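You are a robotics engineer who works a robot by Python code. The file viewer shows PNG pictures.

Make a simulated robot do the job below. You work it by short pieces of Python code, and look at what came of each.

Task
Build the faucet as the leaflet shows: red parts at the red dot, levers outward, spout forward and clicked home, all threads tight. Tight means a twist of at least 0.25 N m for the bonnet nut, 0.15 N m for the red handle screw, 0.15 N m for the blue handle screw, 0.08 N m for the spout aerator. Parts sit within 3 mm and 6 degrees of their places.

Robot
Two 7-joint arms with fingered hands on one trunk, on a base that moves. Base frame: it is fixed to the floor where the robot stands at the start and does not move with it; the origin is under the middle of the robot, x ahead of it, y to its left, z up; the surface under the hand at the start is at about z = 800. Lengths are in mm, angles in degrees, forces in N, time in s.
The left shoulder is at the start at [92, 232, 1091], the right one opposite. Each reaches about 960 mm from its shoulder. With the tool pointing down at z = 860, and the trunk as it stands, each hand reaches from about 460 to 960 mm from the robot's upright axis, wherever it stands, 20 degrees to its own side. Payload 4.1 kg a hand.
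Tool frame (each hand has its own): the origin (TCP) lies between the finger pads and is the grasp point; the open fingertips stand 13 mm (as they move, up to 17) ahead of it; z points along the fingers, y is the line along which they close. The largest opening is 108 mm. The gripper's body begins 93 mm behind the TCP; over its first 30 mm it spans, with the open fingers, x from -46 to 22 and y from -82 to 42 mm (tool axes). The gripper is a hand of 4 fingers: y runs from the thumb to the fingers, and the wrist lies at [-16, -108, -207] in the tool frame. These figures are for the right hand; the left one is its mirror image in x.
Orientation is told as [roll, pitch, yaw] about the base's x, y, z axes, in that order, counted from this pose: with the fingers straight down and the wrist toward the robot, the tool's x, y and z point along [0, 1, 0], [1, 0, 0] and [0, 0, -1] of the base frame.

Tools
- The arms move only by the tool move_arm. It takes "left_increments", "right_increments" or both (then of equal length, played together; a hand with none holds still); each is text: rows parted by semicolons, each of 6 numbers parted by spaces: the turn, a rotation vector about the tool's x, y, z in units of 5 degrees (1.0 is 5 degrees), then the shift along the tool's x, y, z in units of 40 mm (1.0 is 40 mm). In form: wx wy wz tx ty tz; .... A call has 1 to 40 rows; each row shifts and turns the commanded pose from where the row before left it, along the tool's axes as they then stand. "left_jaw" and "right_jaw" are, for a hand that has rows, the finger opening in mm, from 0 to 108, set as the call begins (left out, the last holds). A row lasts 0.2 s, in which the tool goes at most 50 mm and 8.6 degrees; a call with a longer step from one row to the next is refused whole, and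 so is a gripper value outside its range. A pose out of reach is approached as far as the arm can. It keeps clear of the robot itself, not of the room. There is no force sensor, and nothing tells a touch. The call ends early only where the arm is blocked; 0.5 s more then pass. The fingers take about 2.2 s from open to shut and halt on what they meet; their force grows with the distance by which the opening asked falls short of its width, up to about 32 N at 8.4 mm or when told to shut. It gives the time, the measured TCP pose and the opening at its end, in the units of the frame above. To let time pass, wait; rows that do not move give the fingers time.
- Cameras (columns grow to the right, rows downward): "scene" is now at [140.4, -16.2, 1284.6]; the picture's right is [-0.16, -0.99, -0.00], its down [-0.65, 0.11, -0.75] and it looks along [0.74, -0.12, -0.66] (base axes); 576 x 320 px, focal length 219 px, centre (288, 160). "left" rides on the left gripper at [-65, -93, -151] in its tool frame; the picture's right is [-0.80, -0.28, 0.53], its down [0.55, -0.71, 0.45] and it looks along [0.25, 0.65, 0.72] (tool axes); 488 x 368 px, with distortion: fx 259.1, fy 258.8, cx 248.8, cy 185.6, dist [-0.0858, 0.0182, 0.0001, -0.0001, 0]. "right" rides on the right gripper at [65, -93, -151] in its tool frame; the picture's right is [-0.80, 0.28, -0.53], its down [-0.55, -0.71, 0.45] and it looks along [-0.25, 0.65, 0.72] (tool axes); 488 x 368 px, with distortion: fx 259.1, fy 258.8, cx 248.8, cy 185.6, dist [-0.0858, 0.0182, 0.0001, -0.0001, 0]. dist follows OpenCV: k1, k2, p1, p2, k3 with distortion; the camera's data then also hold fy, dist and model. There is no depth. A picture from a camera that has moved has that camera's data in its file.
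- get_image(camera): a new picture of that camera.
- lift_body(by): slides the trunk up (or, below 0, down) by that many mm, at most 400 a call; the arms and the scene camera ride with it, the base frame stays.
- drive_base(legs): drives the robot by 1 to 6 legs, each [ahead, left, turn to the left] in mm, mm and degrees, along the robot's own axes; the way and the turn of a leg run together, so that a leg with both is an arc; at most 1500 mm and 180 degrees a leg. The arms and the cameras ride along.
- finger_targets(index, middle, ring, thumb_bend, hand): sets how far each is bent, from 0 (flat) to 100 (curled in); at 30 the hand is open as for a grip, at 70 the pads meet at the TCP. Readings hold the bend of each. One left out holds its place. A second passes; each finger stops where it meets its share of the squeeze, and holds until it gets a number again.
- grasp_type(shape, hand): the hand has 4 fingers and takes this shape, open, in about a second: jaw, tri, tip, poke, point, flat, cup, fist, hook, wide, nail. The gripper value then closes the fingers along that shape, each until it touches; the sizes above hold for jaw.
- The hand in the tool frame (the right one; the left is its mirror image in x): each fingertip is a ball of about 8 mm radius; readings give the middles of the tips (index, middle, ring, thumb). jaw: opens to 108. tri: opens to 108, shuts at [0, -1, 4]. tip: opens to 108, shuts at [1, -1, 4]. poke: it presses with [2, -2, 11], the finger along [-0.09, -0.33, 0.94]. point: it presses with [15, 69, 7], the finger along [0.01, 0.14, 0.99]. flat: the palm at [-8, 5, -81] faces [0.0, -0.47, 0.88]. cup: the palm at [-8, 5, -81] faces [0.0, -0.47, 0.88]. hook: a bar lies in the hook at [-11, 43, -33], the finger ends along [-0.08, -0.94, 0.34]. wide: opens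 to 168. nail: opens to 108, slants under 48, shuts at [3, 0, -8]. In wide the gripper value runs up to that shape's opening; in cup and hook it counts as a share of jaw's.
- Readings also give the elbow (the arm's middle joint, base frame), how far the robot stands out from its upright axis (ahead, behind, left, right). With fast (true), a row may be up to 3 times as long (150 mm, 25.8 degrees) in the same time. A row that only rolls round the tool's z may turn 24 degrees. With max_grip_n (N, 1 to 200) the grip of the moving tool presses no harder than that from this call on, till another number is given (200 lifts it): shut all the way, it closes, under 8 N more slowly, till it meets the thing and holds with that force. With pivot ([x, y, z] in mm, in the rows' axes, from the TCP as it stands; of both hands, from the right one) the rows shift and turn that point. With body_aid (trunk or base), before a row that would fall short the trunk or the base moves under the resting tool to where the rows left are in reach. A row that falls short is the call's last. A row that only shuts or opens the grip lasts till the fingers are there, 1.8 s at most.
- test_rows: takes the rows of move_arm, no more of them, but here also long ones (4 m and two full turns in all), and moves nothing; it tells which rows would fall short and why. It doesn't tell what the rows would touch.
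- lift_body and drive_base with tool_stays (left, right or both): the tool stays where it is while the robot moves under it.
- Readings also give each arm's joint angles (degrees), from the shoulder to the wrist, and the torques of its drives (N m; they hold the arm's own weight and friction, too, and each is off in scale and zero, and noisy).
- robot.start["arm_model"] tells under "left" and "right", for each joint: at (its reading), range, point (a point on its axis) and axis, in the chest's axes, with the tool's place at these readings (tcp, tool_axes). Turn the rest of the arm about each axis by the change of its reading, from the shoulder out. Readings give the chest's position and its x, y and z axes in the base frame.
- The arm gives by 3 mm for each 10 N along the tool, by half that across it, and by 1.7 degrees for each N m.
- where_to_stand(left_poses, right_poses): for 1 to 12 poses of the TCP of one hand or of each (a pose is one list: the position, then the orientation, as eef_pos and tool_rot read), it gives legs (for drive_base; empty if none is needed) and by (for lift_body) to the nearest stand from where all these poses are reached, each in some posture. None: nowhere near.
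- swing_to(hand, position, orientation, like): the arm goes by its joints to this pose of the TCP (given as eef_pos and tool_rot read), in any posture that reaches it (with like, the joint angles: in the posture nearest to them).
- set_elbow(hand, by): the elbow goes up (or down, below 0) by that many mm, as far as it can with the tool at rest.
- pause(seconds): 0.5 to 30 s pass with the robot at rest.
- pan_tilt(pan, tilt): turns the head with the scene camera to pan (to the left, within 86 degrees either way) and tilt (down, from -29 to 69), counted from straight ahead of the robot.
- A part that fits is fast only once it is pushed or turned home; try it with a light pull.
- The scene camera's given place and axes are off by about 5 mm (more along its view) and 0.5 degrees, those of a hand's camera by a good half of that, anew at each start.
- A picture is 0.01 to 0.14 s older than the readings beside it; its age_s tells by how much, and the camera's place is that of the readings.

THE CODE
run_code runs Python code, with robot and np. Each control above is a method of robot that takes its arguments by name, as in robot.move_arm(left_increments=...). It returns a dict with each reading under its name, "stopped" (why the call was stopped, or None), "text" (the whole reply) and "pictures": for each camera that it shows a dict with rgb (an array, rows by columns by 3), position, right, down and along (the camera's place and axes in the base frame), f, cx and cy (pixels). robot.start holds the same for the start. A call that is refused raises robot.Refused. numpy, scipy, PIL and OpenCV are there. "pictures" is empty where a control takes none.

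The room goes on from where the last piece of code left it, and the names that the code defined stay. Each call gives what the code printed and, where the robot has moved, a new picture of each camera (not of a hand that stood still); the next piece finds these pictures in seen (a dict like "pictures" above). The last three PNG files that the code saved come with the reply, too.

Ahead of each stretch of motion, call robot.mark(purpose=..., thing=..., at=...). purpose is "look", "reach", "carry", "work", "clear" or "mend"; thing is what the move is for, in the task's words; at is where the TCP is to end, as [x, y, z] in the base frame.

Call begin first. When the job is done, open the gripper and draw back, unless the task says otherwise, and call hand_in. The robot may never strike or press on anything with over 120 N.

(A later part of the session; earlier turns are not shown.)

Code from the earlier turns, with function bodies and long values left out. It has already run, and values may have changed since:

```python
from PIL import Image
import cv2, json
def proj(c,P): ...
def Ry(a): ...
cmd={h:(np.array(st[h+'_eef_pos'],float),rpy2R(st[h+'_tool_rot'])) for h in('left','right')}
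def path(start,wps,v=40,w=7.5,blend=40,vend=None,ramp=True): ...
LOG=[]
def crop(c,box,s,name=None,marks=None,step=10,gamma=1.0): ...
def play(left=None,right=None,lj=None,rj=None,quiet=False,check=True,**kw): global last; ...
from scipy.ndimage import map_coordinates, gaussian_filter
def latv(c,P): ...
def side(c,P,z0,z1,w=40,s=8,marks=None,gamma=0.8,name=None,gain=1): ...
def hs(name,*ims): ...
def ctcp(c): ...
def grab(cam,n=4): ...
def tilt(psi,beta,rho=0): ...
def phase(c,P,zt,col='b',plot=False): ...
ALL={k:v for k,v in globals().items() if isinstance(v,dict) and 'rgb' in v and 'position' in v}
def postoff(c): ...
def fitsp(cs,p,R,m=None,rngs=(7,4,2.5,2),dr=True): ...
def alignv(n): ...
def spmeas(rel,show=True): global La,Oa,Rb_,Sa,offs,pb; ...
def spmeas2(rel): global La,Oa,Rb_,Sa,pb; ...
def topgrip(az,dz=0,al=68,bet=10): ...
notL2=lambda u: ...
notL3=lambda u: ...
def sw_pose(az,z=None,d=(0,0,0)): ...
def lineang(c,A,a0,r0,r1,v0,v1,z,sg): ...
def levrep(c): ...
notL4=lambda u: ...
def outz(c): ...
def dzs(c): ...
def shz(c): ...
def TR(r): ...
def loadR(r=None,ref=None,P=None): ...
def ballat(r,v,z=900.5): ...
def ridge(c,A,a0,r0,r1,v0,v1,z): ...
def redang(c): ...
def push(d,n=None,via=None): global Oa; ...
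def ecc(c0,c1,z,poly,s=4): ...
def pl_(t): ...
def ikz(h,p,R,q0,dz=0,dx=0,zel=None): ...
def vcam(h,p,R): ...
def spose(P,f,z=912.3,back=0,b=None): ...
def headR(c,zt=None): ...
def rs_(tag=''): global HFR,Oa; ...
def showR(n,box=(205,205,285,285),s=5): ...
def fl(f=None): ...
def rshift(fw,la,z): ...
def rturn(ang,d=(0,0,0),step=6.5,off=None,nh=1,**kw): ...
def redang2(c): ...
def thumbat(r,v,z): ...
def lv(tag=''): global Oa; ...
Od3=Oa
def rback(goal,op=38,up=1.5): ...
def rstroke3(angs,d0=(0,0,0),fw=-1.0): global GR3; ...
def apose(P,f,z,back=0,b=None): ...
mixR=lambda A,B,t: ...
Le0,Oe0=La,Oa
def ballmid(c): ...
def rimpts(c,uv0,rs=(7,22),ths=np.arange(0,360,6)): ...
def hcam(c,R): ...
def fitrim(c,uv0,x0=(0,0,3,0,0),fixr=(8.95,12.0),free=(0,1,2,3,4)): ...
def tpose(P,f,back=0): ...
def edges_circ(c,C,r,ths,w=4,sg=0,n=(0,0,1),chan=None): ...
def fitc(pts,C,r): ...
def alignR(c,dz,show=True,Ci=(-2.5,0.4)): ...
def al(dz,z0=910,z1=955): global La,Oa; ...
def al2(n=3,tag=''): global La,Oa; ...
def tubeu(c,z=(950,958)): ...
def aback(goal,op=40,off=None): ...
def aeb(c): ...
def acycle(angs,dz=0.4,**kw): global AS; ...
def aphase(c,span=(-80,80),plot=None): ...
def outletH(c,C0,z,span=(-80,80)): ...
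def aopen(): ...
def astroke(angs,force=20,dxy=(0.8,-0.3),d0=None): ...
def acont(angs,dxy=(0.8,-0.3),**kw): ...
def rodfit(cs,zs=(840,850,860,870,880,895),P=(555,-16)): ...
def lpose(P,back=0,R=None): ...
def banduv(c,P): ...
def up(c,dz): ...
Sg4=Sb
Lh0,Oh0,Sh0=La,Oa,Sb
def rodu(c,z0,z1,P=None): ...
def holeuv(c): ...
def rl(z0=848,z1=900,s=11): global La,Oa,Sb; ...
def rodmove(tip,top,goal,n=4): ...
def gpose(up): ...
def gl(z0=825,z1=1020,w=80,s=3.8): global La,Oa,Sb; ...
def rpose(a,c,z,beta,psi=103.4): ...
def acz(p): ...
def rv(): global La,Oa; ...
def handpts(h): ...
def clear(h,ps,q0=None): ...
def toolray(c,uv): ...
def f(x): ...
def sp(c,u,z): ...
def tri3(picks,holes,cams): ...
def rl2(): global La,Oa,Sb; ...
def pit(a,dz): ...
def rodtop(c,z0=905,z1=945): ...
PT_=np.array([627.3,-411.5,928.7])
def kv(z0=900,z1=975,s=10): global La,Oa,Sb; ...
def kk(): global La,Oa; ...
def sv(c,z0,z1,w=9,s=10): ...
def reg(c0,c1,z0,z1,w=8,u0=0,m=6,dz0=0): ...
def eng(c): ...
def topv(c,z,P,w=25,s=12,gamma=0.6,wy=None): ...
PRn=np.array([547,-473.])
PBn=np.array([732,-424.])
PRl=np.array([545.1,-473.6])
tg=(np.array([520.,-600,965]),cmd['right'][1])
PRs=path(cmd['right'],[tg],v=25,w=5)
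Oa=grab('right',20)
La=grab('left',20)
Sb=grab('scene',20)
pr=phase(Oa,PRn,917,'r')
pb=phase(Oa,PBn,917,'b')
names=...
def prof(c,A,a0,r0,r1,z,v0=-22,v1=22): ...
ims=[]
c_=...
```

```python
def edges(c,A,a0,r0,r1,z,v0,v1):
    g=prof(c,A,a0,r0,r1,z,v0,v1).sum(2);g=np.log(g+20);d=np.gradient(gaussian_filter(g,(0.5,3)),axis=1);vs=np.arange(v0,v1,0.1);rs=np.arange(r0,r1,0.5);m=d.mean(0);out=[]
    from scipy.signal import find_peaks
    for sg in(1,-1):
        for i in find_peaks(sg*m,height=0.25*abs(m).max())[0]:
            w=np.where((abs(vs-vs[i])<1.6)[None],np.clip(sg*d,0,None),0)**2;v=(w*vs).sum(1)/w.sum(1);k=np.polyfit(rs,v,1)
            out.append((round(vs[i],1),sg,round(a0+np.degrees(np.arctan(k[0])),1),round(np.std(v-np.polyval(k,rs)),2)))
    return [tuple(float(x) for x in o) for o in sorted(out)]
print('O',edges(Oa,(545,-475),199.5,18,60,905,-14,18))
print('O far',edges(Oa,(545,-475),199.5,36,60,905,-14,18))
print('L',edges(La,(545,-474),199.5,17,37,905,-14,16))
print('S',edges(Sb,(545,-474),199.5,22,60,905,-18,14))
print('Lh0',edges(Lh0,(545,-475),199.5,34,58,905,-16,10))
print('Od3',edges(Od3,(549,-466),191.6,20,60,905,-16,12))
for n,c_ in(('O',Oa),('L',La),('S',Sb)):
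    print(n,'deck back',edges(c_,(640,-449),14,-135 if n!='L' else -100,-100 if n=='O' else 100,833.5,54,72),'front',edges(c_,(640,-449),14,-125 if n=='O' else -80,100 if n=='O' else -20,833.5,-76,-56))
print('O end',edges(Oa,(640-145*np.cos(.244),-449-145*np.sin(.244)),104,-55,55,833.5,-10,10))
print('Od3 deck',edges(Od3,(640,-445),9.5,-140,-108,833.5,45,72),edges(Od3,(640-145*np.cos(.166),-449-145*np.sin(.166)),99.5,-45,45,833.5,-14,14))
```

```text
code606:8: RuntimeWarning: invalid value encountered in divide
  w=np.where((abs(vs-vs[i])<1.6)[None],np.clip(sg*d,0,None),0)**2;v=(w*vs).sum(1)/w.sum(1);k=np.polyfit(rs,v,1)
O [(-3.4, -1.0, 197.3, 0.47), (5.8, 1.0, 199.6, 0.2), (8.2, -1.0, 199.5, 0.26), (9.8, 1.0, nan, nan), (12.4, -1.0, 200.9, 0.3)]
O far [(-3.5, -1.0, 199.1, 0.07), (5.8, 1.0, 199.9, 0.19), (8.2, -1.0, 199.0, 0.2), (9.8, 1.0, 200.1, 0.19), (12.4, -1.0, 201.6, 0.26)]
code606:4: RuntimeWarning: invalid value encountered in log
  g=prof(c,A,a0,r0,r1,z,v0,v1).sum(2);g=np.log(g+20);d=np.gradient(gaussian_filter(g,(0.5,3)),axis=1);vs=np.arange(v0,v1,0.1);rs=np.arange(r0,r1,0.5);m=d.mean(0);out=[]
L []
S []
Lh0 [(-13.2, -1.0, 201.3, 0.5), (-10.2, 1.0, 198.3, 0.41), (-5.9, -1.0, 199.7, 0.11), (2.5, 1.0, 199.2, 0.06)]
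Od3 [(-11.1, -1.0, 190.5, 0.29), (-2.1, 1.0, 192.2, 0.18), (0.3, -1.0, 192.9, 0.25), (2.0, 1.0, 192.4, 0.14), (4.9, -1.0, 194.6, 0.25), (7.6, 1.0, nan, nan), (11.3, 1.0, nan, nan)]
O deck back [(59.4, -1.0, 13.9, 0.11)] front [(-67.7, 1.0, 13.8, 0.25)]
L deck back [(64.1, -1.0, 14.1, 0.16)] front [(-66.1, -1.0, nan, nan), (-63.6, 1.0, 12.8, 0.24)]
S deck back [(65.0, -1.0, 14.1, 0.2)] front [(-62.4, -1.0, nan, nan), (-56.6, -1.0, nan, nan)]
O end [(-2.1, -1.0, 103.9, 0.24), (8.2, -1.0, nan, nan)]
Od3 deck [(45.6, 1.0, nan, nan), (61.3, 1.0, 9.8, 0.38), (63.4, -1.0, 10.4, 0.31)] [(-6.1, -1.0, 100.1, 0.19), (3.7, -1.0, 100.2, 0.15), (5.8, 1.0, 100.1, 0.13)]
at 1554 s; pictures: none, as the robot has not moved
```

```python
import warnings;warnings.filterwarnings('ignore')
_prof=prof
def prof(*a,**k): return _prof(*a,**k).clip(0,255)
print('L',edges(La,(545,-474),199.5,17,37,905,-14,16))
print('S',edges(Sb,(545,-474),199.5,22,60,905,-18,14))
print('Sh0',edges(Sh0,(545,-474),199.5,22,60,905,-18,14),edges(Sh0,(640,-449),14,-135,100,833.5,54,72))
print('Sg4',edges(Sg4,(545,-474),199.5,22,60,905,-18,14),edges(Sg4,(640,-449),14,-135,100,833.5,54,72))
print('Le0',edges(Le0,(549,-466),193,40,60,905,-22,10),edges(Le0,(640,-445),10,-130,60,833.5,50,76))
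print('Lh0 deck',edges(Lh0,(640,-449),14,-130,-40,833.5,54,72))
for n in ('Ob4','Oc0','Od0','Od3','Le0','Lh0','Og1','Oa'):
    try: print(n,phase(globals()[n],(547,-470),917,'r'))
    except Exception as e: print(n,e)
hs('a.png',*[topv(globals()[n],833.5,(620,-445),180,1.9,wy=130) for n in('Le0','Oe0','Lh0')])
hs('b.png',topv(Le0,905,(520,-475),55,6),topv(Oe0,905,(540,-465),55,6))
import re
i0=[i for i,t in enumerate(LOG) if re.search(r'time_s: (\d+)',t)]
print(len(LOG),[ (i,re.search(r'time_s: ([\d.]+)',LOG[i]).group(1)) for i in range(560,len(LOG),20)])
```

```text
L [(-8.8, 1.0, nan, nan), (-6.9, -1.0, 198.4, 0.05), (-5.1, 1.0, 199.0, 0.04), (4.1, -1.0, 198.9, 0.05), (5.6, 1.0, 199.0, 0.14)]
S [(-16.6, 1.0, 196.8, 0.27), (-12.8, -1.0, 197.0, 0.28), (-9.2, 1.0, 200.1, 0.17), (-4.9, -1.0, 200.0, 0.16), (2.9, 1.0, 198.2, 0.21)]
Sh0 [(-16.7, 1.0, 196.7, 0.38), (-12.6, -1.0, 198.0, 0.28), (-9.5, 1.0, 198.8, 0.18), (3.0, 1.0, 198.8, 0.21)] [(65.0, -1.0, 14.1, 0.2)]
Sg4 [(-12.8, -1.0, 198.2, 0.45), (-9.3, 1.0, 200.1, 0.22), (-4.9, -1.0, 200.2, 0.17), (2.8, 1.0, 198.6, 0.26)] [(65.0, -1.0, 14.1, 0.19)]
Le0 [(-21.4, -1.0, 196.0, 0.17), (-18.1, 1.0, nan, nan), (-14.0, -1.0, 194.0, 0.22), (-7.0, 1.0, 193.2, 0.11)] [(52.4, 1.0, 10.1, 0.54), (70.7, -1.0, nan, nan)]
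Lh0 deck [(55.3, -1.0, nan, nan), (57.4, -1.0, nan, nan), (64.2, -1.0, nan, nan), (71.0, -1.0, nan, nan)]
Ob4 (12.4, 0.097, array([ 544.4, -460.8]), 12.0, 149)
Oc0 (7.7, 0.144, array([ 541., -458.]), 12.5, 129)
Od0 (11.9, 0.087, array([ 541.9, -462.8]), 12.5, 130)
Od3 (7.7, 0.113, array([ 544.9, -461.5]), 12.0, 157)
Le0 (11.6, 0.054, array([ 544.7, -455.5]), 12.7, 113)
Lh0 (16.2, 0.125, array([ 545.8, -472.9]), 12.5, 152)
Og1 (13.3, 0.187, array([ 544.5, -477.5]), 12.3, 154)
Oa (13.8, 0.109, array([ 544.5, -478.1]), 12.3, 160)
828 [(560, '1058.5'), (580, '1090.0'), (600, '1129.9'), (620, '1168.8'), (640, '1204.1'), (660, '1240.1'), (680, '1268.1'), (700, '1302.3'), (720, '1356.4'), (740, '1390.2'), (760, '1438.0'), (780, '1477.9'), (800, '1513.7'), (820, '1542.7')]
at 1554 s; pictures: a.png, b.png
```

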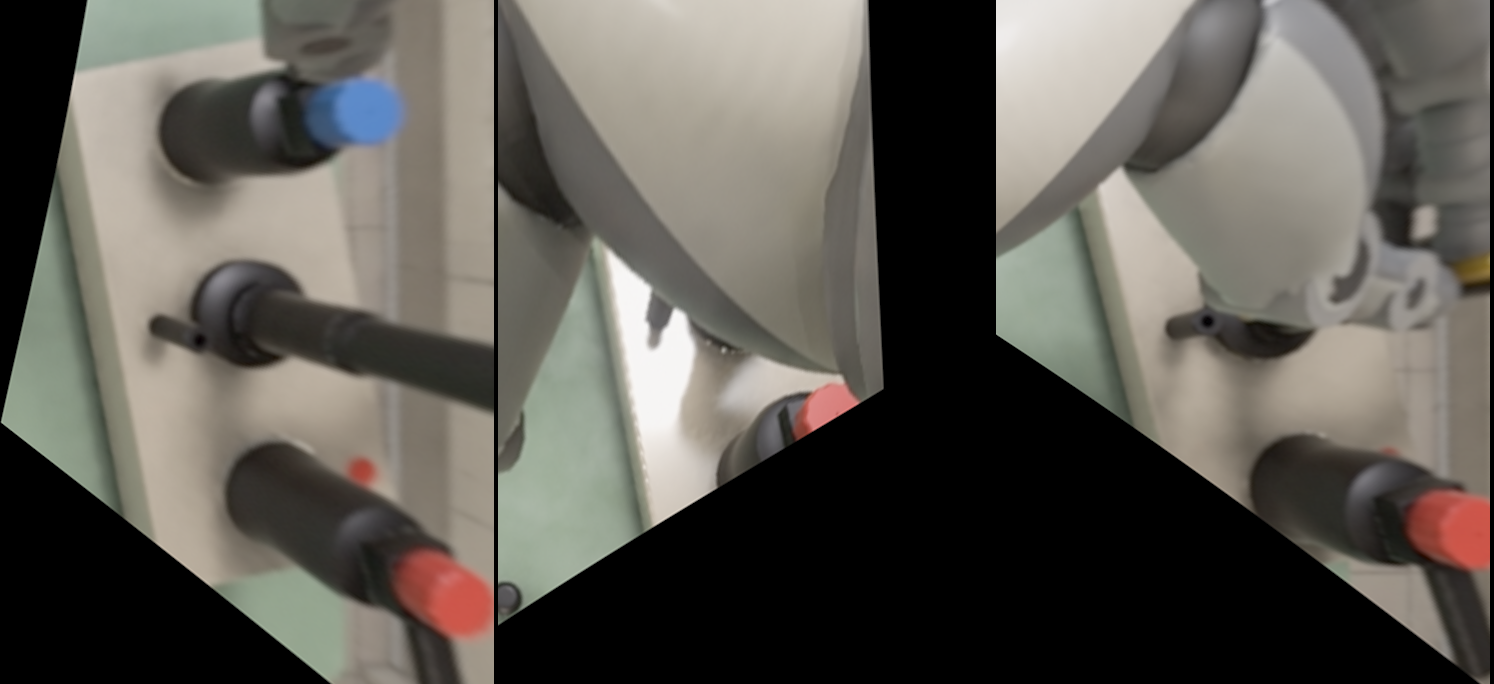

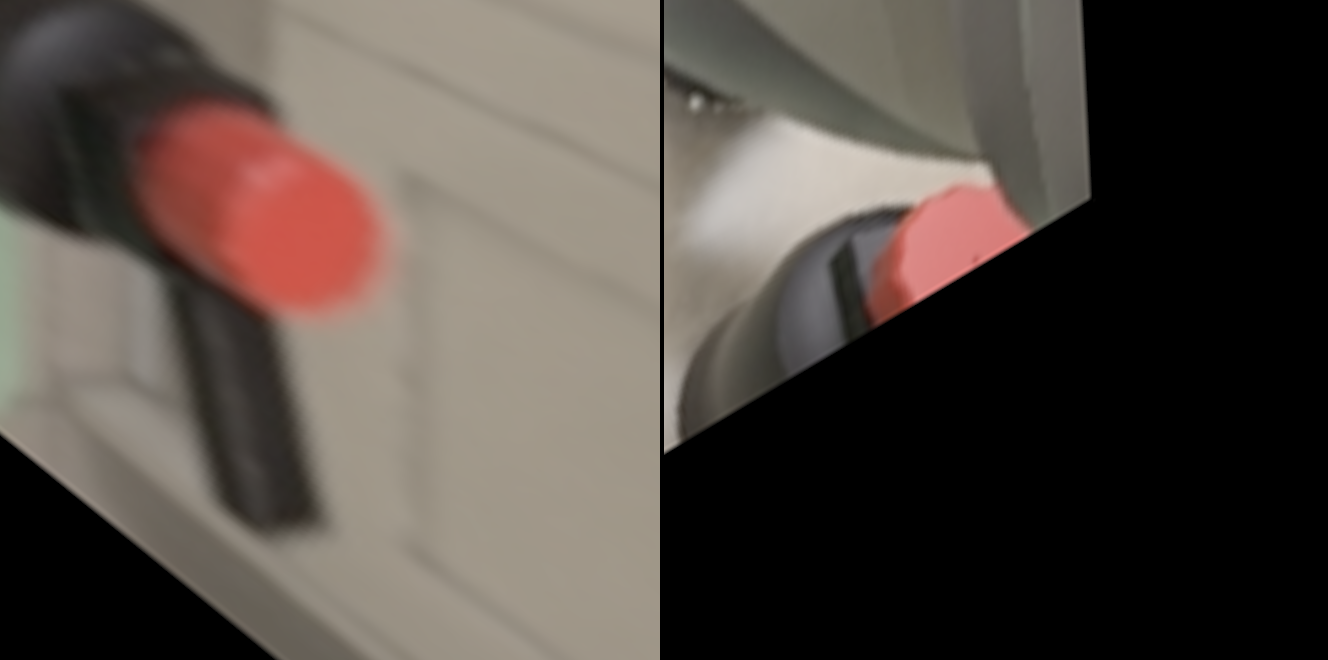

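```python
for n in ('Ob0','Ob1','Ob2','Ob3','Ob4','Od0','Od1','Od2','Od3'):
    c_=globals()[n];ph=phase(c_,(547,-462),917,'r');A0_=ph[2]+[3,-2]
    ee=edges(c_,A0_,194,30,60,905,-16,12);dk=edges(c_,A0_-50*np.array([np.cos(.18),np.sin(.18)]),100.5,-20,50,833.5,-10,10)
    dk2=edges(c_,A0_,10.5,-45,-15,833.5,52,72)
    print(n,np.round(c_['tcp'][0] if isinstance(c_['tcp'],tuple) else c_['tcp']),ph[0],ph[2],[(e[0],e[2]) for e in ee if e[3]<0.3],'end',[(e[2],e[3]) for e in dk if e[3]<0.4],'back',[(e[2],e[3]) for e in dk2 if e[3]<0.4])
for i in range(560,640):
    t=LOG[i];g=lambda k:re.search(k+r': (\[[^\]]*\]|[-\d.]+)',t).group(1)
    print(i,g('time_s'),g('right_eef_pos'),g('right_tool_rot'),g('right_opening'),'L',g('left_eef_pos'),g('left_tool_rot'),g('left_opening'))
```

```text
1067.4 [708.9, -651.3, 826.3] [20.1, -25.1, 69.8] 105.8 L [546.2, -457.8, 912.5] [-70.0, 1.8, -46.9] 17.8
568 1068.5 [709.2, -651.2, 826.0] [20.1, -25.1, 69.8] 105.8 L [547.2, -457.8, 912.7] [-70.2, 2.1, -59.3] 17.3
569 1070.3 [709.3, -650.9, 826.1] [20.2, -25.1, 69.8] 105.8 L [548.0, -459.5, 912.7] [-69.8, 2.0, -73.1] 17.2
570 1071.8 [709.1, -650.8, 826.2] [20.1, -25.1, 69.8] 105.8 L [546.8, -459.5, 913.1] [-69.9, 1.8, -73.8] 35.1
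571 1074.4 [708.9, -650.8, 826.2] [20.1, -25.1, 69.8] 105.8 L [545.8, -458.7, 913.2] [-70.1, 2.1, -34.0] 34.8
572 1075.3 [709.0, -650.8, 826.2] [20.1, -25.1, 69.8] 105.8 L [546.7, -457.3, 915.2] [-70.1, 2.1, -34.0] 21.5
573 1077.1 [709.1, -651.2, 826.1] [20.2, -25.1, 69.8] 105.8 L [547.0, -457.0, 913.4] [-70.1, 2.1, -43.6] 17.8
574 1078.2 [708.9, -651.1, 826.2] [20.1, -25.1, 69.8] 105.8 L [544.3, -458.7, 914.1] [-70.0, 1.7, -53.7] 17.6
575 1079.3 [709.0, -650.8, 826.2] [20.1, -25.1, 69.8] 105.8 L [546.4, -458.0, 914.0] [-70.1, 2.0, -63.7] 17.5
576 1081.5 [709.1, -650.9, 826.2] [20.1, -25.1, 69.8] 105.8 L [548.9, -457.9, 913.9] [-70.2, 2.0, -64.0] 45.6
577 1084.7 [709.3, -651.3, 826.1] [20.1, -25.0, 69.9] 105.8 L [466.8, -170.8, 866.6] [-0.2, -0.3, -80.1] 45.6
578 1088.0 [709.3, -651.4, 826.1] [20.1, -25.0, 69.9] 105.8 L [464.9, -170.9, 834.2] [-0.3, -0.2, -80.1] 29.9
579 1089.5 [709.3, -651.4, 826.0] [20.1, -25.0, 69.9] 105.8 L [467.4, -171.2, 818.1] [-0.3, -0.2, -80.1] 29.4
580 1090.0 [709.4, -651.5, 826.0] [20.1, -25.0, 69.9] 105.8 L [468.3, -171.8, 818.4] [-0.3, -0.2, -80.1] 29.4
581 1091.5 [709.3, -651.3, 826.1] [20.1, -25.0, 69.9] 105.8 L [468.1, -172.0, 818.9] [-0.3, -0.2, -80.1] 9.2
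582 1094.6 [709.6, -651.8, 825.8] [20.1, -25.1, 69.9] 105.8 L [639.1, -442.3, 924.4] [0.1, -0.1, -35.2] 8.5
583 1097.5 [710.2, -650.9, 826.2] [20.1, -25.1, 69.9] 105.8 L [638.7, -440.1, 902.1] [-3.9, 5.6, -35.4] 6.7
584 1098.8 [710.1, -650.9, 826.2] [20.1, -25.1, 69.9] 105.8 L [640.4, -439.8, 897.7] [-3.9, 5.6, -35.4] 6.7
585 1099.9 [710.0, -650.9, 826.3] [20.1, -25.1, 69.9] 105.8 L [639.9, -441.3, 893.2] [-3.9, 5.5, -35.4] 7.9
586 1101.0 [710.0, -651.0, 826.3] [20.1, -25.1, 69.9] 105.8 L [639.3, -440.3, 892.5] [-4.2, 5.8, -35.4] 8.6
587 1102.1 [710.4, -650.7, 826.2] [20.1, -25.1, 69.9] 105.8 L [638.4, -439.1, 889.3] [-4.1, 5.9, -35.3] 29.4
588 1103.6 [710.2, -650.8, 826.2] [20.1, -25.1, 69.9] 105.8 L [637.8, -438.6, 916.4] [0.0, 0.2, -35.2] 28.5
589 1108.0 [709.1, -648.2, 826.8] [20.1, -25.0, 69.9] 105.8 L [580.3, 107.9, 850.1] [-22.1, -0.1, -35.3] 69.8
590 1111.2 [709.0, -648.2, 826.9] [20.1, -25.0, 69.9] 105.8 L [577.7, 103.6, 819.5] [-22.1, -0.2, -35.2] 66.1
591 1112.5 [708.9, -648.2, 826.8] [20.1, -25.0, 69.9] 105.8 L [577.3, 103.6, 817.0] [-22.1, 0.0, -35.2] 65.8
592 1114.2 [709.0, -648.6, 826.6] [20.1, -25.0, 69.9] 105.8 L [578.5, 102.6, 818.2] [-22.0, 0.1, -35.3] 70.6
593 1116.2 [709.0, -648.2, 826.8] [20.1, -25.0, 69.9] 105.8 L [577.5, 103.6, 815.7] [-22.2, 0.0, -35.2] 45.6
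594 1117.5 [709.0, -648.2, 826.9] [20.1, -25.0, 69.9] 105.8 L [579.1, 103.2, 832.4] [-22.2, 0.0, -35.2] 45.4
595 1122.6 [708.7, -650.3, 827.6] [20.1, -25.1, 69.9] 105.8 L [634.6, -439.0, 919.2] [-22.2, 0.0, -35.2] 45.4
596 1124.9 [708.7, -650.5, 827.5] [20.1, -25.1, 69.9] 105.8 L [642.5, -441.7, 865.2] [-21.9, 0.0, -35.2] 45.4
597 1126.2 [708.8, -650.5, 827.4] [20.1, -25.1, 69.9] 105.8 L [640.7, -440.0, 853.2] [-21.9, 0.0, -35.2] 45.3
598 1127.1 [708.3, -649.4, 827.5] [20.1, -25.1, 69.9] 105.8 L [642.3, -440.2, 848.0] [-22.2, 0.1, -35.1] 44.9
599 1128.2 [709.3, -651.4, 826.0] [20.1, -25.1, 69.9] 105.8 L [640.2, -440.6, 851.7] [-22.0, 0.0, -35.2] 58.4
600 1129.9 [709.3, -651.3, 825.8] [20.1, -25.1, 69.9] 105.8 L [642.0, -438.4, 918.6] [-22.2, -0.1, -35.4] 63.5
601 1133.6 [709.4, -651.5, 825.8] [20.0, -25.0, 69.9] 105.8 L [786.6, -172.0, 864.9] [5.9, 0.1, 71.7] 79.0
602 1136.6 [709.5, -651.3, 825.7] [20.1, -25.1, 69.9] 105.8 L [790.5, -173.6, 831.1] [6.1, -0.1, 71.0] 40.9
603 1137.9 [709.5, -651.4, 825.8] [20.1, -25.1, 69.9] 105.8 L [788.1, -177.3, 817.7] [6.1, -0.1, 71.0] 40.9
604 1140.6 [709.6, -651.4, 825.7] [20.2, -25.1, 69.9] 105.8 L [789.2, -176.7, 819.1] [6.1, -0.1, 71.0] 16.1
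605 1142.7 [709.7, -651.4, 825.7] [20.2, -25.1, 69.9] 105.8 L [785.7, -179.9, 875.4] [6.2, 0.1, 70.7] 14.8
606 1146.0 [709.2, -651.3, 825.6] [20.2, -25.1, 69.9] 105.8 L [686.5, -326.3, 992.7] [-58.9, 3.2, 26.4] 15.1
607 1148.7 [709.3, -651.3, 825.7] [20.1, -25.1, 69.9] 105.8 L [635.6, -435.9, 999.3] [-86.7, 0.1, -3.8] 15.5
608 1151.4 [707.6, -650.3, 826.6] [20.0, -25.1, 69.9] 105.8 L [638.3, -436.0, 987.0] [-91.5, -0.9, -3.8] 14.5
609 1154.1 [709.4, -649.9, 826.5] [20.2, -25.1, 69.9] 105.8 L [642.3, -439.5, 984.9] [-90.3, 4.5, -38.9] 14.5
610 1155.4 [709.5, -649.8, 826.4] [20.1, -25.1, 69.9] 105.8 L [639.6, -437.5, 980.9] [-90.3, 4.5, -38.9] 15.1
611 1156.9 [709.3, -649.7, 826.7] [20.1, -25.1, 69.9] 105.8 L [641.2, -439.3, 974.7] [-90.3, 4.5, -38.9] 15.3
612 1158.6 [709.4, -649.8, 826.4] [20.1, -25.1, 69.9] 105.8 L [641.4, -440.0, 963.6] [-91.1, 3.1, -39.2] 15.3
613 1161.2 [708.6, -648.6, 826.1] [20.1, -25.0, 69.9] 105.8 L [641.4, -437.5, 962.5] [-91.6, 2.5, -29.5] 15.6
614 1162.5 [709.5, -650.8, 826.5] [20.2, -25.0, 69.9] 105.8 L [638.3, -438.6, 963.0] [-91.1, 2.8, -29.4] 16.1
615 1163.7 [709.4, -650.7, 826.4] [20.1, -25.0, 69.9] 105.8 L [640.9, -438.2, 958.8] [-91.2, 2.9, -29.5] 16.1
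616 1164.8 [709.4, -650.7, 826.3] [20.1, -25.0, 69.9] 105.8 L [642.0, -438.0, 953.0] [-91.2, 2.9, -29.5] 16.1
617 1165.8 [709.4, -650.7, 826.3] [20.1, -25.0, 69.9] 105.8 L [641.8, -439.0, 948.4] [-91.2, 2.9, -29.5] 16.1
618 1167.0 [709.4, -650.6, 826.3] [20.1, -25.0, 69.9] 105.8 L [639.3, -438.8, 942.4] [-91.1, 2.9, -29.3] 16.1
619 1167.8 [709.4, -650.7, 826.3] [20.1, -25.0, 69.9] 105.8 L [639.8, -439.2, 941.1] [-91.1, 2.9, -29.3] 16.1
620 1168.8 [709.4, -650.7, 826.2] [20.2, -25.0, 69.9] 105.8 L [640.4, -438.5, 939.3] [-91.1, 2.9, -29.3] 16.1
621 1169.7 [709.2, -650.7, 826.4] [20.1, -25.0, 69.9] 105.8 L [641.3, -438.1, 938.1] [-91.2, 3.0, -29.4] 16.1
622 1171.5 [709.2, -650.6, 826.4] [20.1, -25.0, 69.9] 105.8 L [640.8, -437.7, 937.9] [-91.1, 3.2, -29.4] 34.9
623 1177.5 [709.5, -650.8, 826.3] [20.1, -25.0, 69.9] 105.8 L [612.1, -432.9, 1022.5] [-10.0, -0.2, -112.0] 34.9
624 1179.2 [709.4, -650.7, 826.4] [20.1, -25.0, 69.9] 105.8 L [605.6, -426.9, 1001.3] [-10.0, -0.2, -112.5] 34.9
625 1181.7 [709.3, -650.6, 826.5] [20.1, -25.0, 69.9] 105.8 L [605.1, -426.9, 1001.3] [-9.9, -0.2, -112.5] 16.1
626 1184.2 [709.3, -650.6, 826.5] [20.1, -25.0, 69.9] 105.8 L [614.0, -452.4, 1003.6] [-14.9, 0.0, -70.2] 16.5
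627 1186.2 [709.2, -650.5, 826.5] [20.1, -25.0, 69.9] 105.8 L [628.3, -463.5, 1005.5] [-15.5, 0.1, -30.2] 11.1
628 1189.2 [707.7, -648.5, 826.7] [20.0, -25.1, 69.8] 105.8 L [642.4, -462.5, 1011.3] [-15.7, 0.5, 10.5] 2.0
629 1190.5 [709.3, -651.9, 827.1] [20.1, -25.1, 69.8] 105.8 L [641.2, -464.6, 1023.4] [-15.6, 0.2, 11.0] 35.7
630 1192.7 [709.2, -651.5, 827.2] [20.0, -25.1, 69.8] 105.8 L [617.0, -473.9, 999.0] [-10.1, -0.1, -33.8] 36.0
631 1193.4 [709.1, -651.7, 827.2] [20.0, -25.1, 69.8] 105.8 L [616.9, -474.1, 994.1] [-10.1, -0.2, -33.8] 36.0
632 1195.1 [709.2, -651.5, 827.2] [20.0, -25.1, 69.8] 105.8 L [617.1, -473.8, 994.1] [-10.0, 0.1, -33.4] 15.5
633 1197.2 [709.3, -651.4, 827.3] [20.1, -25.0, 69.9] 105.8 L [636.2, -469.3, 998.3] [-16.1, 0.7, -8.5] 14.8
634 1198.7 [709.3, -651.6, 826.9] [20.2, -25.1, 69.9] 105.8 L [646.9, -468.6, 998.8] [-15.8, 0.6, 13.4] 14.9
635 1199.6 [709.2, -651.7, 827.1] [20.1, -25.1, 69.9] 105.8 L [646.7, -468.7, 998.6] [-16.0, 0.7, 13.5] 15.0
636 1200.5 [709.0, -651.7, 827.2] [20.1, -25.1, 69.9] 105.8 L [646.7, -468.7, 998.1] [-16.0, 0.7, 13.5] 15.1
637 1201.4 [708.8, -649.3, 827.3] [20.1, -25.1, 69.8] 105.8 L [646.2, -465.6, 995.8] [-16.1, 0.9, 13.5] 15.4
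638 1202.3 [708.5, -649.4, 827.4] [20.1, -25.1, 69.8] 105.8 L [646.3, -465.7, 995.6] [-16.1, 0.9, 13.5] 15.4
639 1203.2 [708.5, -649.5, 827.4] [20.1, -25.1, 69.8] 105.8 L [646.2, -465.7, 995.4] [-16.2, 0.7, 13.8] 15.5
at 1554 s; pictures: none, as the robot has not moved
```

```python
for n in ('Ob0','Ob1','Ob2','Ob3','Ob4','Od0','Od1','Od2','Od3'):
    c_=globals()[n];ph=phase(c_,(547,-462),917,'r');A0_=ph[2]+[3,-2]
    ee=edges(c_,A0_,194,30,60,905,-16,12);dk=edges(c_,A0_-50*np.array([np.cos(.18),np.sin(.18)]),100.5,-20,50,833.5,-10,10)
    dk2=edges(c_,A0_,10.5,-45,-15,833.5,52,72)
    print(n,np.round(ctcp(c_)[0]),ph[0],ph[2],[e[2] for e in ee if e[3]<0.3],'end',[e[2] for e in dk if e[3]<0.4],'back',[e[2] for e in dk2 if e[3]<0.4])
f_=lambda s:' '.join(str(round(float(x))) for x in s.strip('[]').split(','))
for i in range(640,722):
    t=LOG[i];g=lambda k:re.search(k+r': (\[[^\]]*\]|[-\d.]+)',t).group(1)
    print(f_(g('time_s')),'R',f_(g('right_eef_pos')),'/',f_(g('right_tool_rot')),'/',f_(g('right_opening')),'L',f_(g('left_eef_pos')),'/',f_(g('left_tool_rot')),'/',f_(g('left_opening')))
```

```text
Ob0 [ 499. -508.  902.] 12.0 [ 544.9 -463.1] [196.5, 197.4, 197.2, 197.2, 198.0] end [100.2, 99.8, 100.3] back [11.3, 11.2]
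Ob1 [ 501. -492.  903.] 11.6 [ 545.7 -461.5] [195.4, 196.8, 196.8, 196.8] end [101.2, 99.9, 100.3] back [11.3, 11.4]
Ob2 [ 501. -491.  903.] 11.7 [ 545.4 -461.4] [194.7, 196.2, 196.3, 196.4] end [101.0, 99.8, 100.3] back [10.4]
Ob3 [ 501. -488.  903.] 11.4 [ 545.7 -458.4] [194.6, 195.2, 195.6, 196.0] end [100.3, 99.9, 100.3] back [11.0, 12.1]
Ob4 [ 503. -498.  903.] 12.4 [ 544.4 -460.8] [195.6, 196.4, 196.1, 196.5, 197.8, 198.1] end [100.6, 100.3, 100.1, 100.8] back [9.7, 10.3]
Od0 [ 529. -500.  901.] 11.9 [ 541.9 -462.8] [196.7, 195.9, 196.0, 196.0] end [100.5, 100.3] back []
Od1 [ 526. -492.  902.] 6.5 [ 542.5 -461.9] [193.5, 194.4, 193.3, 193.8] end [100.1, 100.4] back []
Od2 [ 527. -490.  905.] 6.5 [ 544.4 -460.2] [191.3, 191.7] end [100.1, 99.8, 100.3] back []
Od3 [ 538. -503.  922.] 7.7 [ 544.9 -461.5] [192.8, 191.6, 191.6, 192.9] end [100.2, 99.6, 100.5] back [9.8]
1204 R 708 -650 827 / 20 -25 70 / 106 L 646 -467 995 / -16 1 13 / 18
1205 R 708 -650 828 / 20 -25 70 / 106 L 645 -467 995 / -16 0 13 / 17
1206 R 709 -650 826 / 20 -25 70 / 106 L 645 -467 996 / -16 1 13 / 16
1207 R 709 -650 826 / 20 -25 70 / 106 L 645 -465 997 / -16 1 13 / 16
1208 R 709 -650 826 / 20 -25 70 / 106 L 645 -465 997 / -16 1 13 / 16
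1209 R 709 -650 826 / 20 -25 70 / 106 L 645 -465 997 / -16 1 13 / 16
1214 R 498 -508 901 / 40 0 28 / 0 L 646 -465 995 / -16 1 13 / 16
1217 R 500 -492 902 / 40 0 28 / 0 L 646 -465 995 / -16 1 13 / 16
1218 R 500 -491 903 / 40 0 28 / 0 L 646 -465 995 / -16 1 13 / 16
1219 R 501 -489 904 / 40 0 28 / 0 L 644 -465 995 / -16 1 13 / 16
1221 R 503 -498 904 / 40 0 28 / 0 L 644 -465 995 / -16 1 13 / 16
1224 R 504 -498 903 / 40 0 28 / 0 L 644 -466 994 / -16 1 13 / 16
1228 R 537 -467 926 / 55 0 -48 / 40 L 644 -465 994 / -16 1 13 / 16
1230 R 545 -458 912 / 55 0 -48 / 40 L 644 -465 994 / -16 1 13 / 16
1230 R 544 -458 914 / 55 0 -48 / 17 L 644 -466 994 / -16 1 13 / 16
1232 R 544 -459 914 / 55 0 -36 / 15 L 644 -466 994 / -16 1 13 / 16
1233 R 545 -459 914 / 55 0 -22 / 15 L 644 -466 994 / -16 1 13 / 16
1234 R 546 -458 914 / 55 0 -10 / 15 L 644 -465 994 / -16 1 13 / 16
1236 R 546 -458 913 / 55 0 -10 / 45 L 644 -466 994 / -16 1 13 / 16
1238 R 528 -498 901 / 55 0 -10 / 44 L 644 -466 994 / -16 1 13 / 16
1240 R 526 -490 903 / 55 0 -10 / 42 L 644 -466 994 / -16 1 13 / 16
1242 R 526 -489 904 / 55 0 -10 / 42 L 644 -466 994 / -16 1 13 / 16
1244 R 536 -501 922 / 55 0 -10 / 43 L 644 -466 994 / -16 1 13 / 16
1246 R 544 -459 914 / 55 0 -10 / 43 L 644 -466 994 / -16 1 13 / 16
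1247 R 544 -459 914 / 55 0 -10 / 22 L 644 -466 994 / -16 1 13 / 16
1248 R 543 -457 912 / 55 0 -23 / 16 L 644 -466 994 / -16 1 13 / 16
1249 R 543 -457 912 / 55 0 -36 / 16 L 644 -465 994 / -16 1 13 / 16
1250 R 544 -456 913 / 55 0 -48 / 16 L 644 -465 994 / -16 1 13 / 16
1252 R 542 -458 912 / 55 0 -49 / 40 L 644 -465 994 / -16 1 13 / 16
1254 R 544 -459 913 / 55 0 -10 / 40 L 644 -466 994 / -16 1 13 / 16
1255 R 544 -460 914 / 55 0 -10 / 21 L 644 -466 994 / -16 1 13 / 16
1256 R 543 -460 913 / 55 0 -23 / 18 L 644 -466 994 / -16 1 13 / 16
1257 R 543 -458 912 / 55 0 -35 / 18 L 644 -466 994 / -16 1 13 / 16
1258 R 542 -458 914 / 55 0 -48 / 17 L 644 -465 994 / -16 1 13 / 17
1260 R 544 -456 910 / 55 0 -49 / 40 L 644 -466 994 / -16 1 13 / 17
1262 R 546 -458 912 / 55 0 -10 / 37 L 644 -465 994 / -16 1 13 / 17
1263 R 544 -458 912 / 55 0 -10 / 22 L 644 -466 994 / -16 1 13 / 17
1264 R 543 -457 912 / 55 0 -22 / 17 L 644 -465 994 / -16 1 13 / 17
1265 R 544 -455 914 / 55 1 -35 / 16 L 644 -465 994 / -16 1 13 / 17
1266 R 546 -452 912 / 55 0 -48 / 16 L 644 -464 995 / -16 1 13 / 17
1268 R 542 -460 912 / 55 0 -49 / 44 L 644 -464 995 / -16 1 13 / 17
1270 R 545 -459 911 / 55 0 -10 / 42 L 644 -464 995 / -16 1 13 / 17
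1271 R 545 -462 914 / 55 0 -10 / 19 L 644 -464 995 / -16 1 13 / 17
1272 R 542 -464 913 / 55 0 -22 / 16 L 644 -464 995 / -16 1 13 / 17
1273 R 540 -463 912 / 55 0 -35 / 17 L 644 -464 995 / -16 1 13 / 17
1274 R 542 -458 912 / 55 0 -48 / 16 L 644 -464 995 / -16 1 13 / 17
1280 R 517 -281 1001 / 38 0 18 / 42 L 738 -348 1018 / -20 -25 -80 / 42
1282 R 516 -281 854 / 38 0 18 / 42 L 738 -348 870 / -20 -25 -80 / 42
1283 R 512 -266 819 / 38 0 10 / 37 L 739 -348 869 / -20 -25 -80 / 42
1284 R 512 -263 816 / 38 0 10 / 37 L 739 -348 869 / -20 -25 -80 / 42
1285 R 512 -263 815 / 38 0 10 / 19 L 739 -348 869 / -20 -25 -80 / 42
1287 R 512 -262 840 / 38 0 10 / 19 L 739 -348 869 / -20 -25 -80 / 42
1292 R 658 -533 917 / 38 0 -55 / 22 L 738 -348 868 / -20 -25 -80 / 42
1294 R 657 -531 930 / 38 0 -55 / 22 L 738 -348 868 / -20 -25 -80 / 42
1295 R 655 -530 938 / 38 0 -55 / 22 L 738 -348 868 / -20 -25 -80 / 42
1296 R 654 -532 939 / 38 0 -55 / 18 L 738 -348 868 / -20 -25 -80 / 42
1297 R 655 -531 940 / 38 0 -31 / 18 L 738 -348 867 / -20 -25 -80 / 42
1298 R 656 -531 940 / 38 0 -7 / 18 L 738 -348 868 / -20 -25 -80 / 42
1300 R 656 -529 941 / 38 0 23 / 19 L 738 -348 868 / -20 -25 -80 / 42
1301 R 658 -527 942 / 38 0 51 / 19 L 738 -348 868 / -20 -25 -80 / 42
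1302 R 658 -527 940 / 38 0 51 / 20 L 737 -348 868 / -20 -25 -80 / 42
1303 R 657 -527 940 / 38 0 51 / 21 L 737 -348 867 / -20 -25 -80 / 42
1308 R 655 -530 937 / 38 0 -55 / 42 L 738 -348 867 / -20 -25 -80 / 42
1310 R 655 -531 937 / 38 0 -55 / 21 L 737 -348 867 / -20 -25 -80 / 42
1312 R 658 -529 935 / 38 0 1 / 20 L 738 -349 867 / -20 -25 -80 / 42
1314 R 658 -528 936 / 39 0 57 / 19 L 738 -349 867 / -20 -25 -80 / 42
1319 R 656 -530 936 / 38 0 -55 / 41 L 737 -348 867 / -20 -25 -80 / 42
1322 R 656 -530 936 / 38 0 -55 / 19 L 738 -348 867 / -20 -25 -80 / 42
1324 R 658 -530 936 / 38 0 1 / 18 L 738 -349 867 / -20 -25 -80 / 42
1327 R 657 -526 938 / 39 0 57 / 19 L 738 -349 867 / -20 -25 -80 / 42
1332 R 658 -530 938 / 38 0 -55 / 41 L 737 -348 867 / -20 -25 -80 / 42
1334 R 657 -529 940 / 38 0 -55 / 18 L 738 -347 868 / -20 -25 -80 / 42
1336 R 657 -527 939 / 38 0 1 / 19 L 737 -347 868 / -20 -25 -80 / 42
1338 R 656 -526 939 / 38 0 57 / 19 L 737 -347 868 / -20 -25 -80 / 42
1343 R 656 -532 939 / 38 0 -55 / 42 L 737 -347 868 / -20 -25 -80 / 42
1346 R 656 -532 939 / 38 0 -55 / 19 L 736 -348 867 / -20 -25 -80 / 42
1347 R 658 -531 940 / 38 0 -24 / 20 L 736 -348 866 / -20 -25 -80 / 42
1349 R 660 -528 938 / 38 0 7 / 20 L 736 -348 867 / -20 -25 -80 / 42
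1351 R 659 -527 939 / 38 0 39 / 20 L 737 -348 867 / -20 -25 -80 / 42
1356 R 656 -534 937 / 38 0 -55 / 42 L 736 -348 867 / -20 -25 -80 / 42
1356 R 655 -530 938 / 38 0 -55 / 31 L 736 -348 867 / -20 -25 -80 / 42
1359 R 655 -530 939 / 38 0 -18 / 26 L 736 -348 867 / -20 -25 -80 / 42
at 1554 s; pictures: none, as the robot has not moved
```

```python
S0_=dict(robot.start['pictures']['scene'])
Sb=grab('scene',16)
hs('a.png',topv(S0_,812,(660,-130),290,1.3,wy=440),) 
Image.fromarray(np.vstack([topv(c_,815,(650,-110),290,0.95,wy=470,gamma=0.8) for c_ in (S0_,Sb)])).save('a.png')
PO=np.array([659.5,-539,0]);PS=np.array([640,-449,0])
hs('b.png',*[side(c_,P_,900,975,25,6,None,0.6) for P_ in (PO,PS) for c_ in (Oa,La,Sb)])
print([latv(c_,P_)[0].round(2) for P_ in (PO,PS) for c_ in (Oa,La,Sb)])
```

```text
[array([ 0.34, -0.94,  0.  ]), array([-0.53, -0.85,  0.  ]), array([-0.39, -0.92,  0.  ]), array([ 0.62, -0.78,  0.  ]), array([ 0.02, -1.  ,  0.  ]), array([-0.25, -0.97,  0.  ])]
at 1554 s; pictures: a.png, b.png
```

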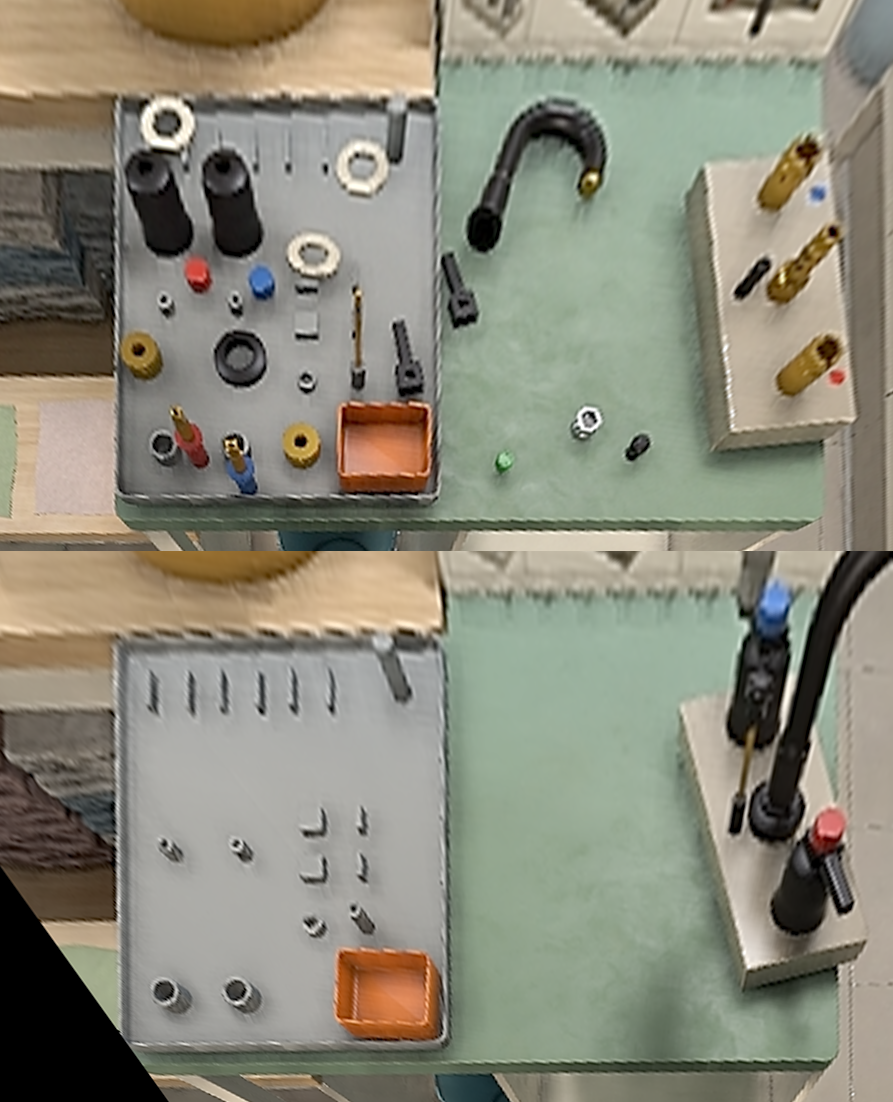

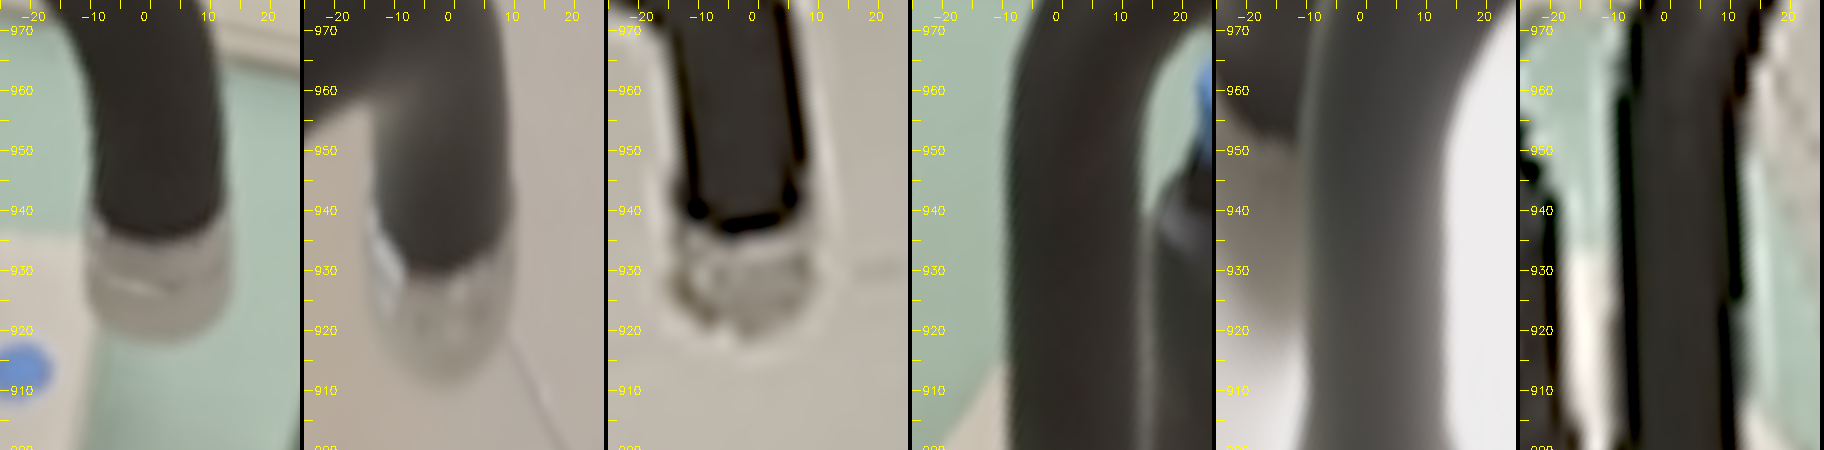

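```python
robot.mark(purpose="clear", thing="faucet", at=[570,-270,1035])
PLs=path(cmd['left'],[(np.array([570.,-270,1035]),tilt(-20,0))],v=22,w=5)
PRs=path(cmd['right'],[(np.array([505.,-630,985]),cmd['right'][1])],v=8,w=5)
print(clear('left',PLs),clear('right',PRs))
r=play(left=PLs,right=PRs,lj=108,rj=108)
La=grab('left',16);Oa=grab('right',16);Sb=grab('scene',16)
print('L lever',edges(La,(545,-474),199,20,58,905,-14,16),'deck',edges(La,(640,-449),14,-130,20,833.5,54,72))
print('O lever',edges(Oa,(545,-475),199,30,60,905,-14,18),'deck',edges(Oa,(640,-449),14,-135,-100,833.5,54,72))
hs('a.png',side(Oa,PT_,825,960,25,6,None,0.6),side(La,PT_,825,960,25,6,None,0.6),crop(Oa,(60,70,240,340),3,step=0,gamma=0.7))
```

```text
[(70, 2), (82, 2), (99, 2), (117, 2), (134, 4), (152, 4), (162, 2), (167, 2)] [(116, 4), (121, 4), (128, 4), (135, 4), (142, 4), (146, 2), (148, 2)]
left t 1556.0 pos [ 571.2 -272.  1035.7] rot [0.1, 0.0, -19.9] err [ 1.2 -2.   0.7] [ 0.09 -0.03  0.1 ] open 104.6 q [ 141   52 -125  128   79  -36   88] 
right t 1556.0 pos [ 504.4 -630.8  986.4] rot [38.3, 0.0, -9.6] err [-0.6 -0.8  1.4] [ 0.3  -0.05  0.4 ] open 105.8 q [ -5  88  17 139  80 -51  76] 
L lever [(-12.1, -1.0, nan, nan), (-9.3, 1.0, nan, nan), (2.1, 1.0, nan, nan)] deck [(65.2, -1.0, 14.0, 0.1), (71.3, -1.0, 14.0, 0.06)]
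O lever [(-3.3, -1.0, 200.1, 0.25), (5.8, 1.0, 199.5, 0.22), (8.4, -1.0, 199.1, 0.23), (10.3, 1.0, 200.6, 0.24), (13.1, -1.0, 201.1, 0.22)] deck [(59.8, -1.0, 14.2, 0.16)]
at 1556 s; pictures: scene, right, left, a.png
```

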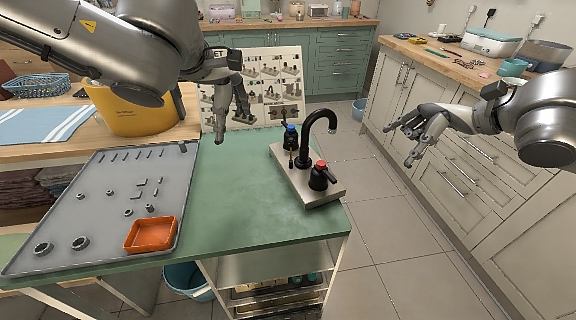

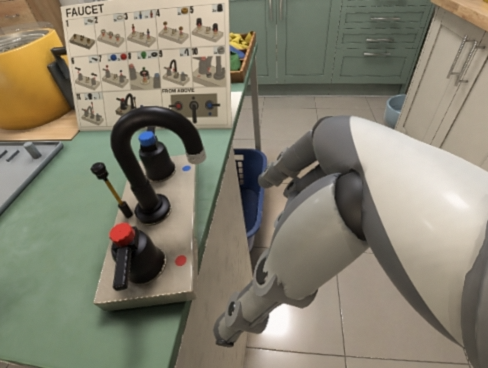

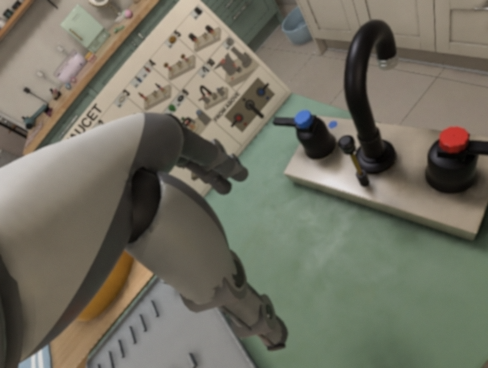

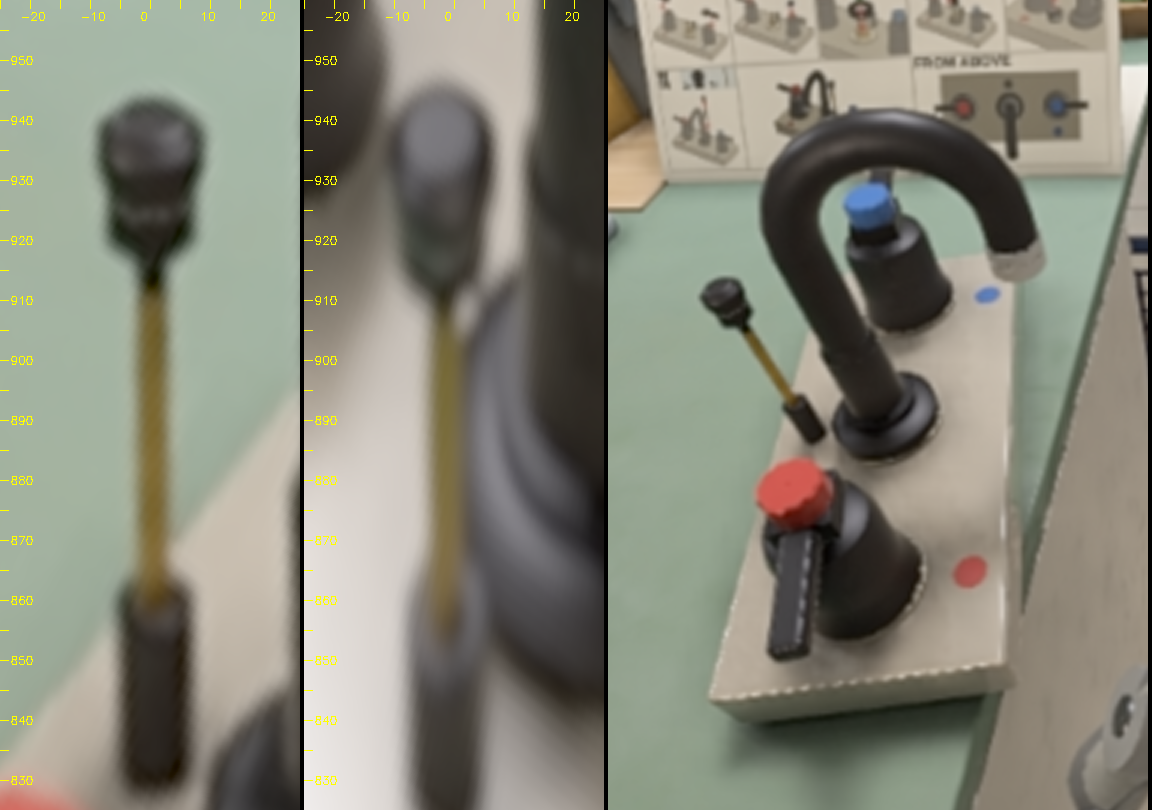

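```python
names=['L7','L8','L9','L10','L11','L12','L13','C1','C3','C4','Oup','Odn','N0','N3','N6','N9','O0','L0','Ft','Lf','A0','A1','Op','Oc','Lc','Lb','Lg0','Tc','O1_','O2_','Lr','Ls1','Ls3','Ls5','Ob']
ims=[]
for n in names:
    im=cv2.resize(np.asarray(globals()[n]['rgb']).clip(0,255).astype(np.uint8),(244,184),interpolation=cv2.INTER_AREA).copy();cv2.putText(im,n,(3,14),0,0.5,(255,255,0),1);ims.append(im)
Image.fromarray(np.vstack([np.hstack(ims[i:i+7]) for i in range(0,35,7)])).save('a.png')
print(list(ALL.keys()))
```

```text
['S', 'L', 'c', 'S1', 'R1', 'L1', 'O1', 'L2', 'L3', 'T3', 'T1', 'O2', 'S2', 'L4', 'O3', 'S3', 'L5', 'L6', 'L7', 'L8', 'L9', 'T', 'La', 'Oa', 'L10', 'Ob', 'L11', 'L12', 'L13', 'L10c', 'C1', 'C2', 'C3', 'C4', 'Oup', 'Odn', 'N0', 'N1', 'N3', 'N4', 'N5', 'N6', 'N7', 'N8', 'N9', 'Sa', 'O0', 'L0', 'Ft', 'Lf', 'A0', 'A1', 'Op', 'Oc', 'Lc', 'Lb', 'Lg0', 'Tc', 'O1_', 'O2_', 'Lr']
at 1556 s; pictures: a.png
```

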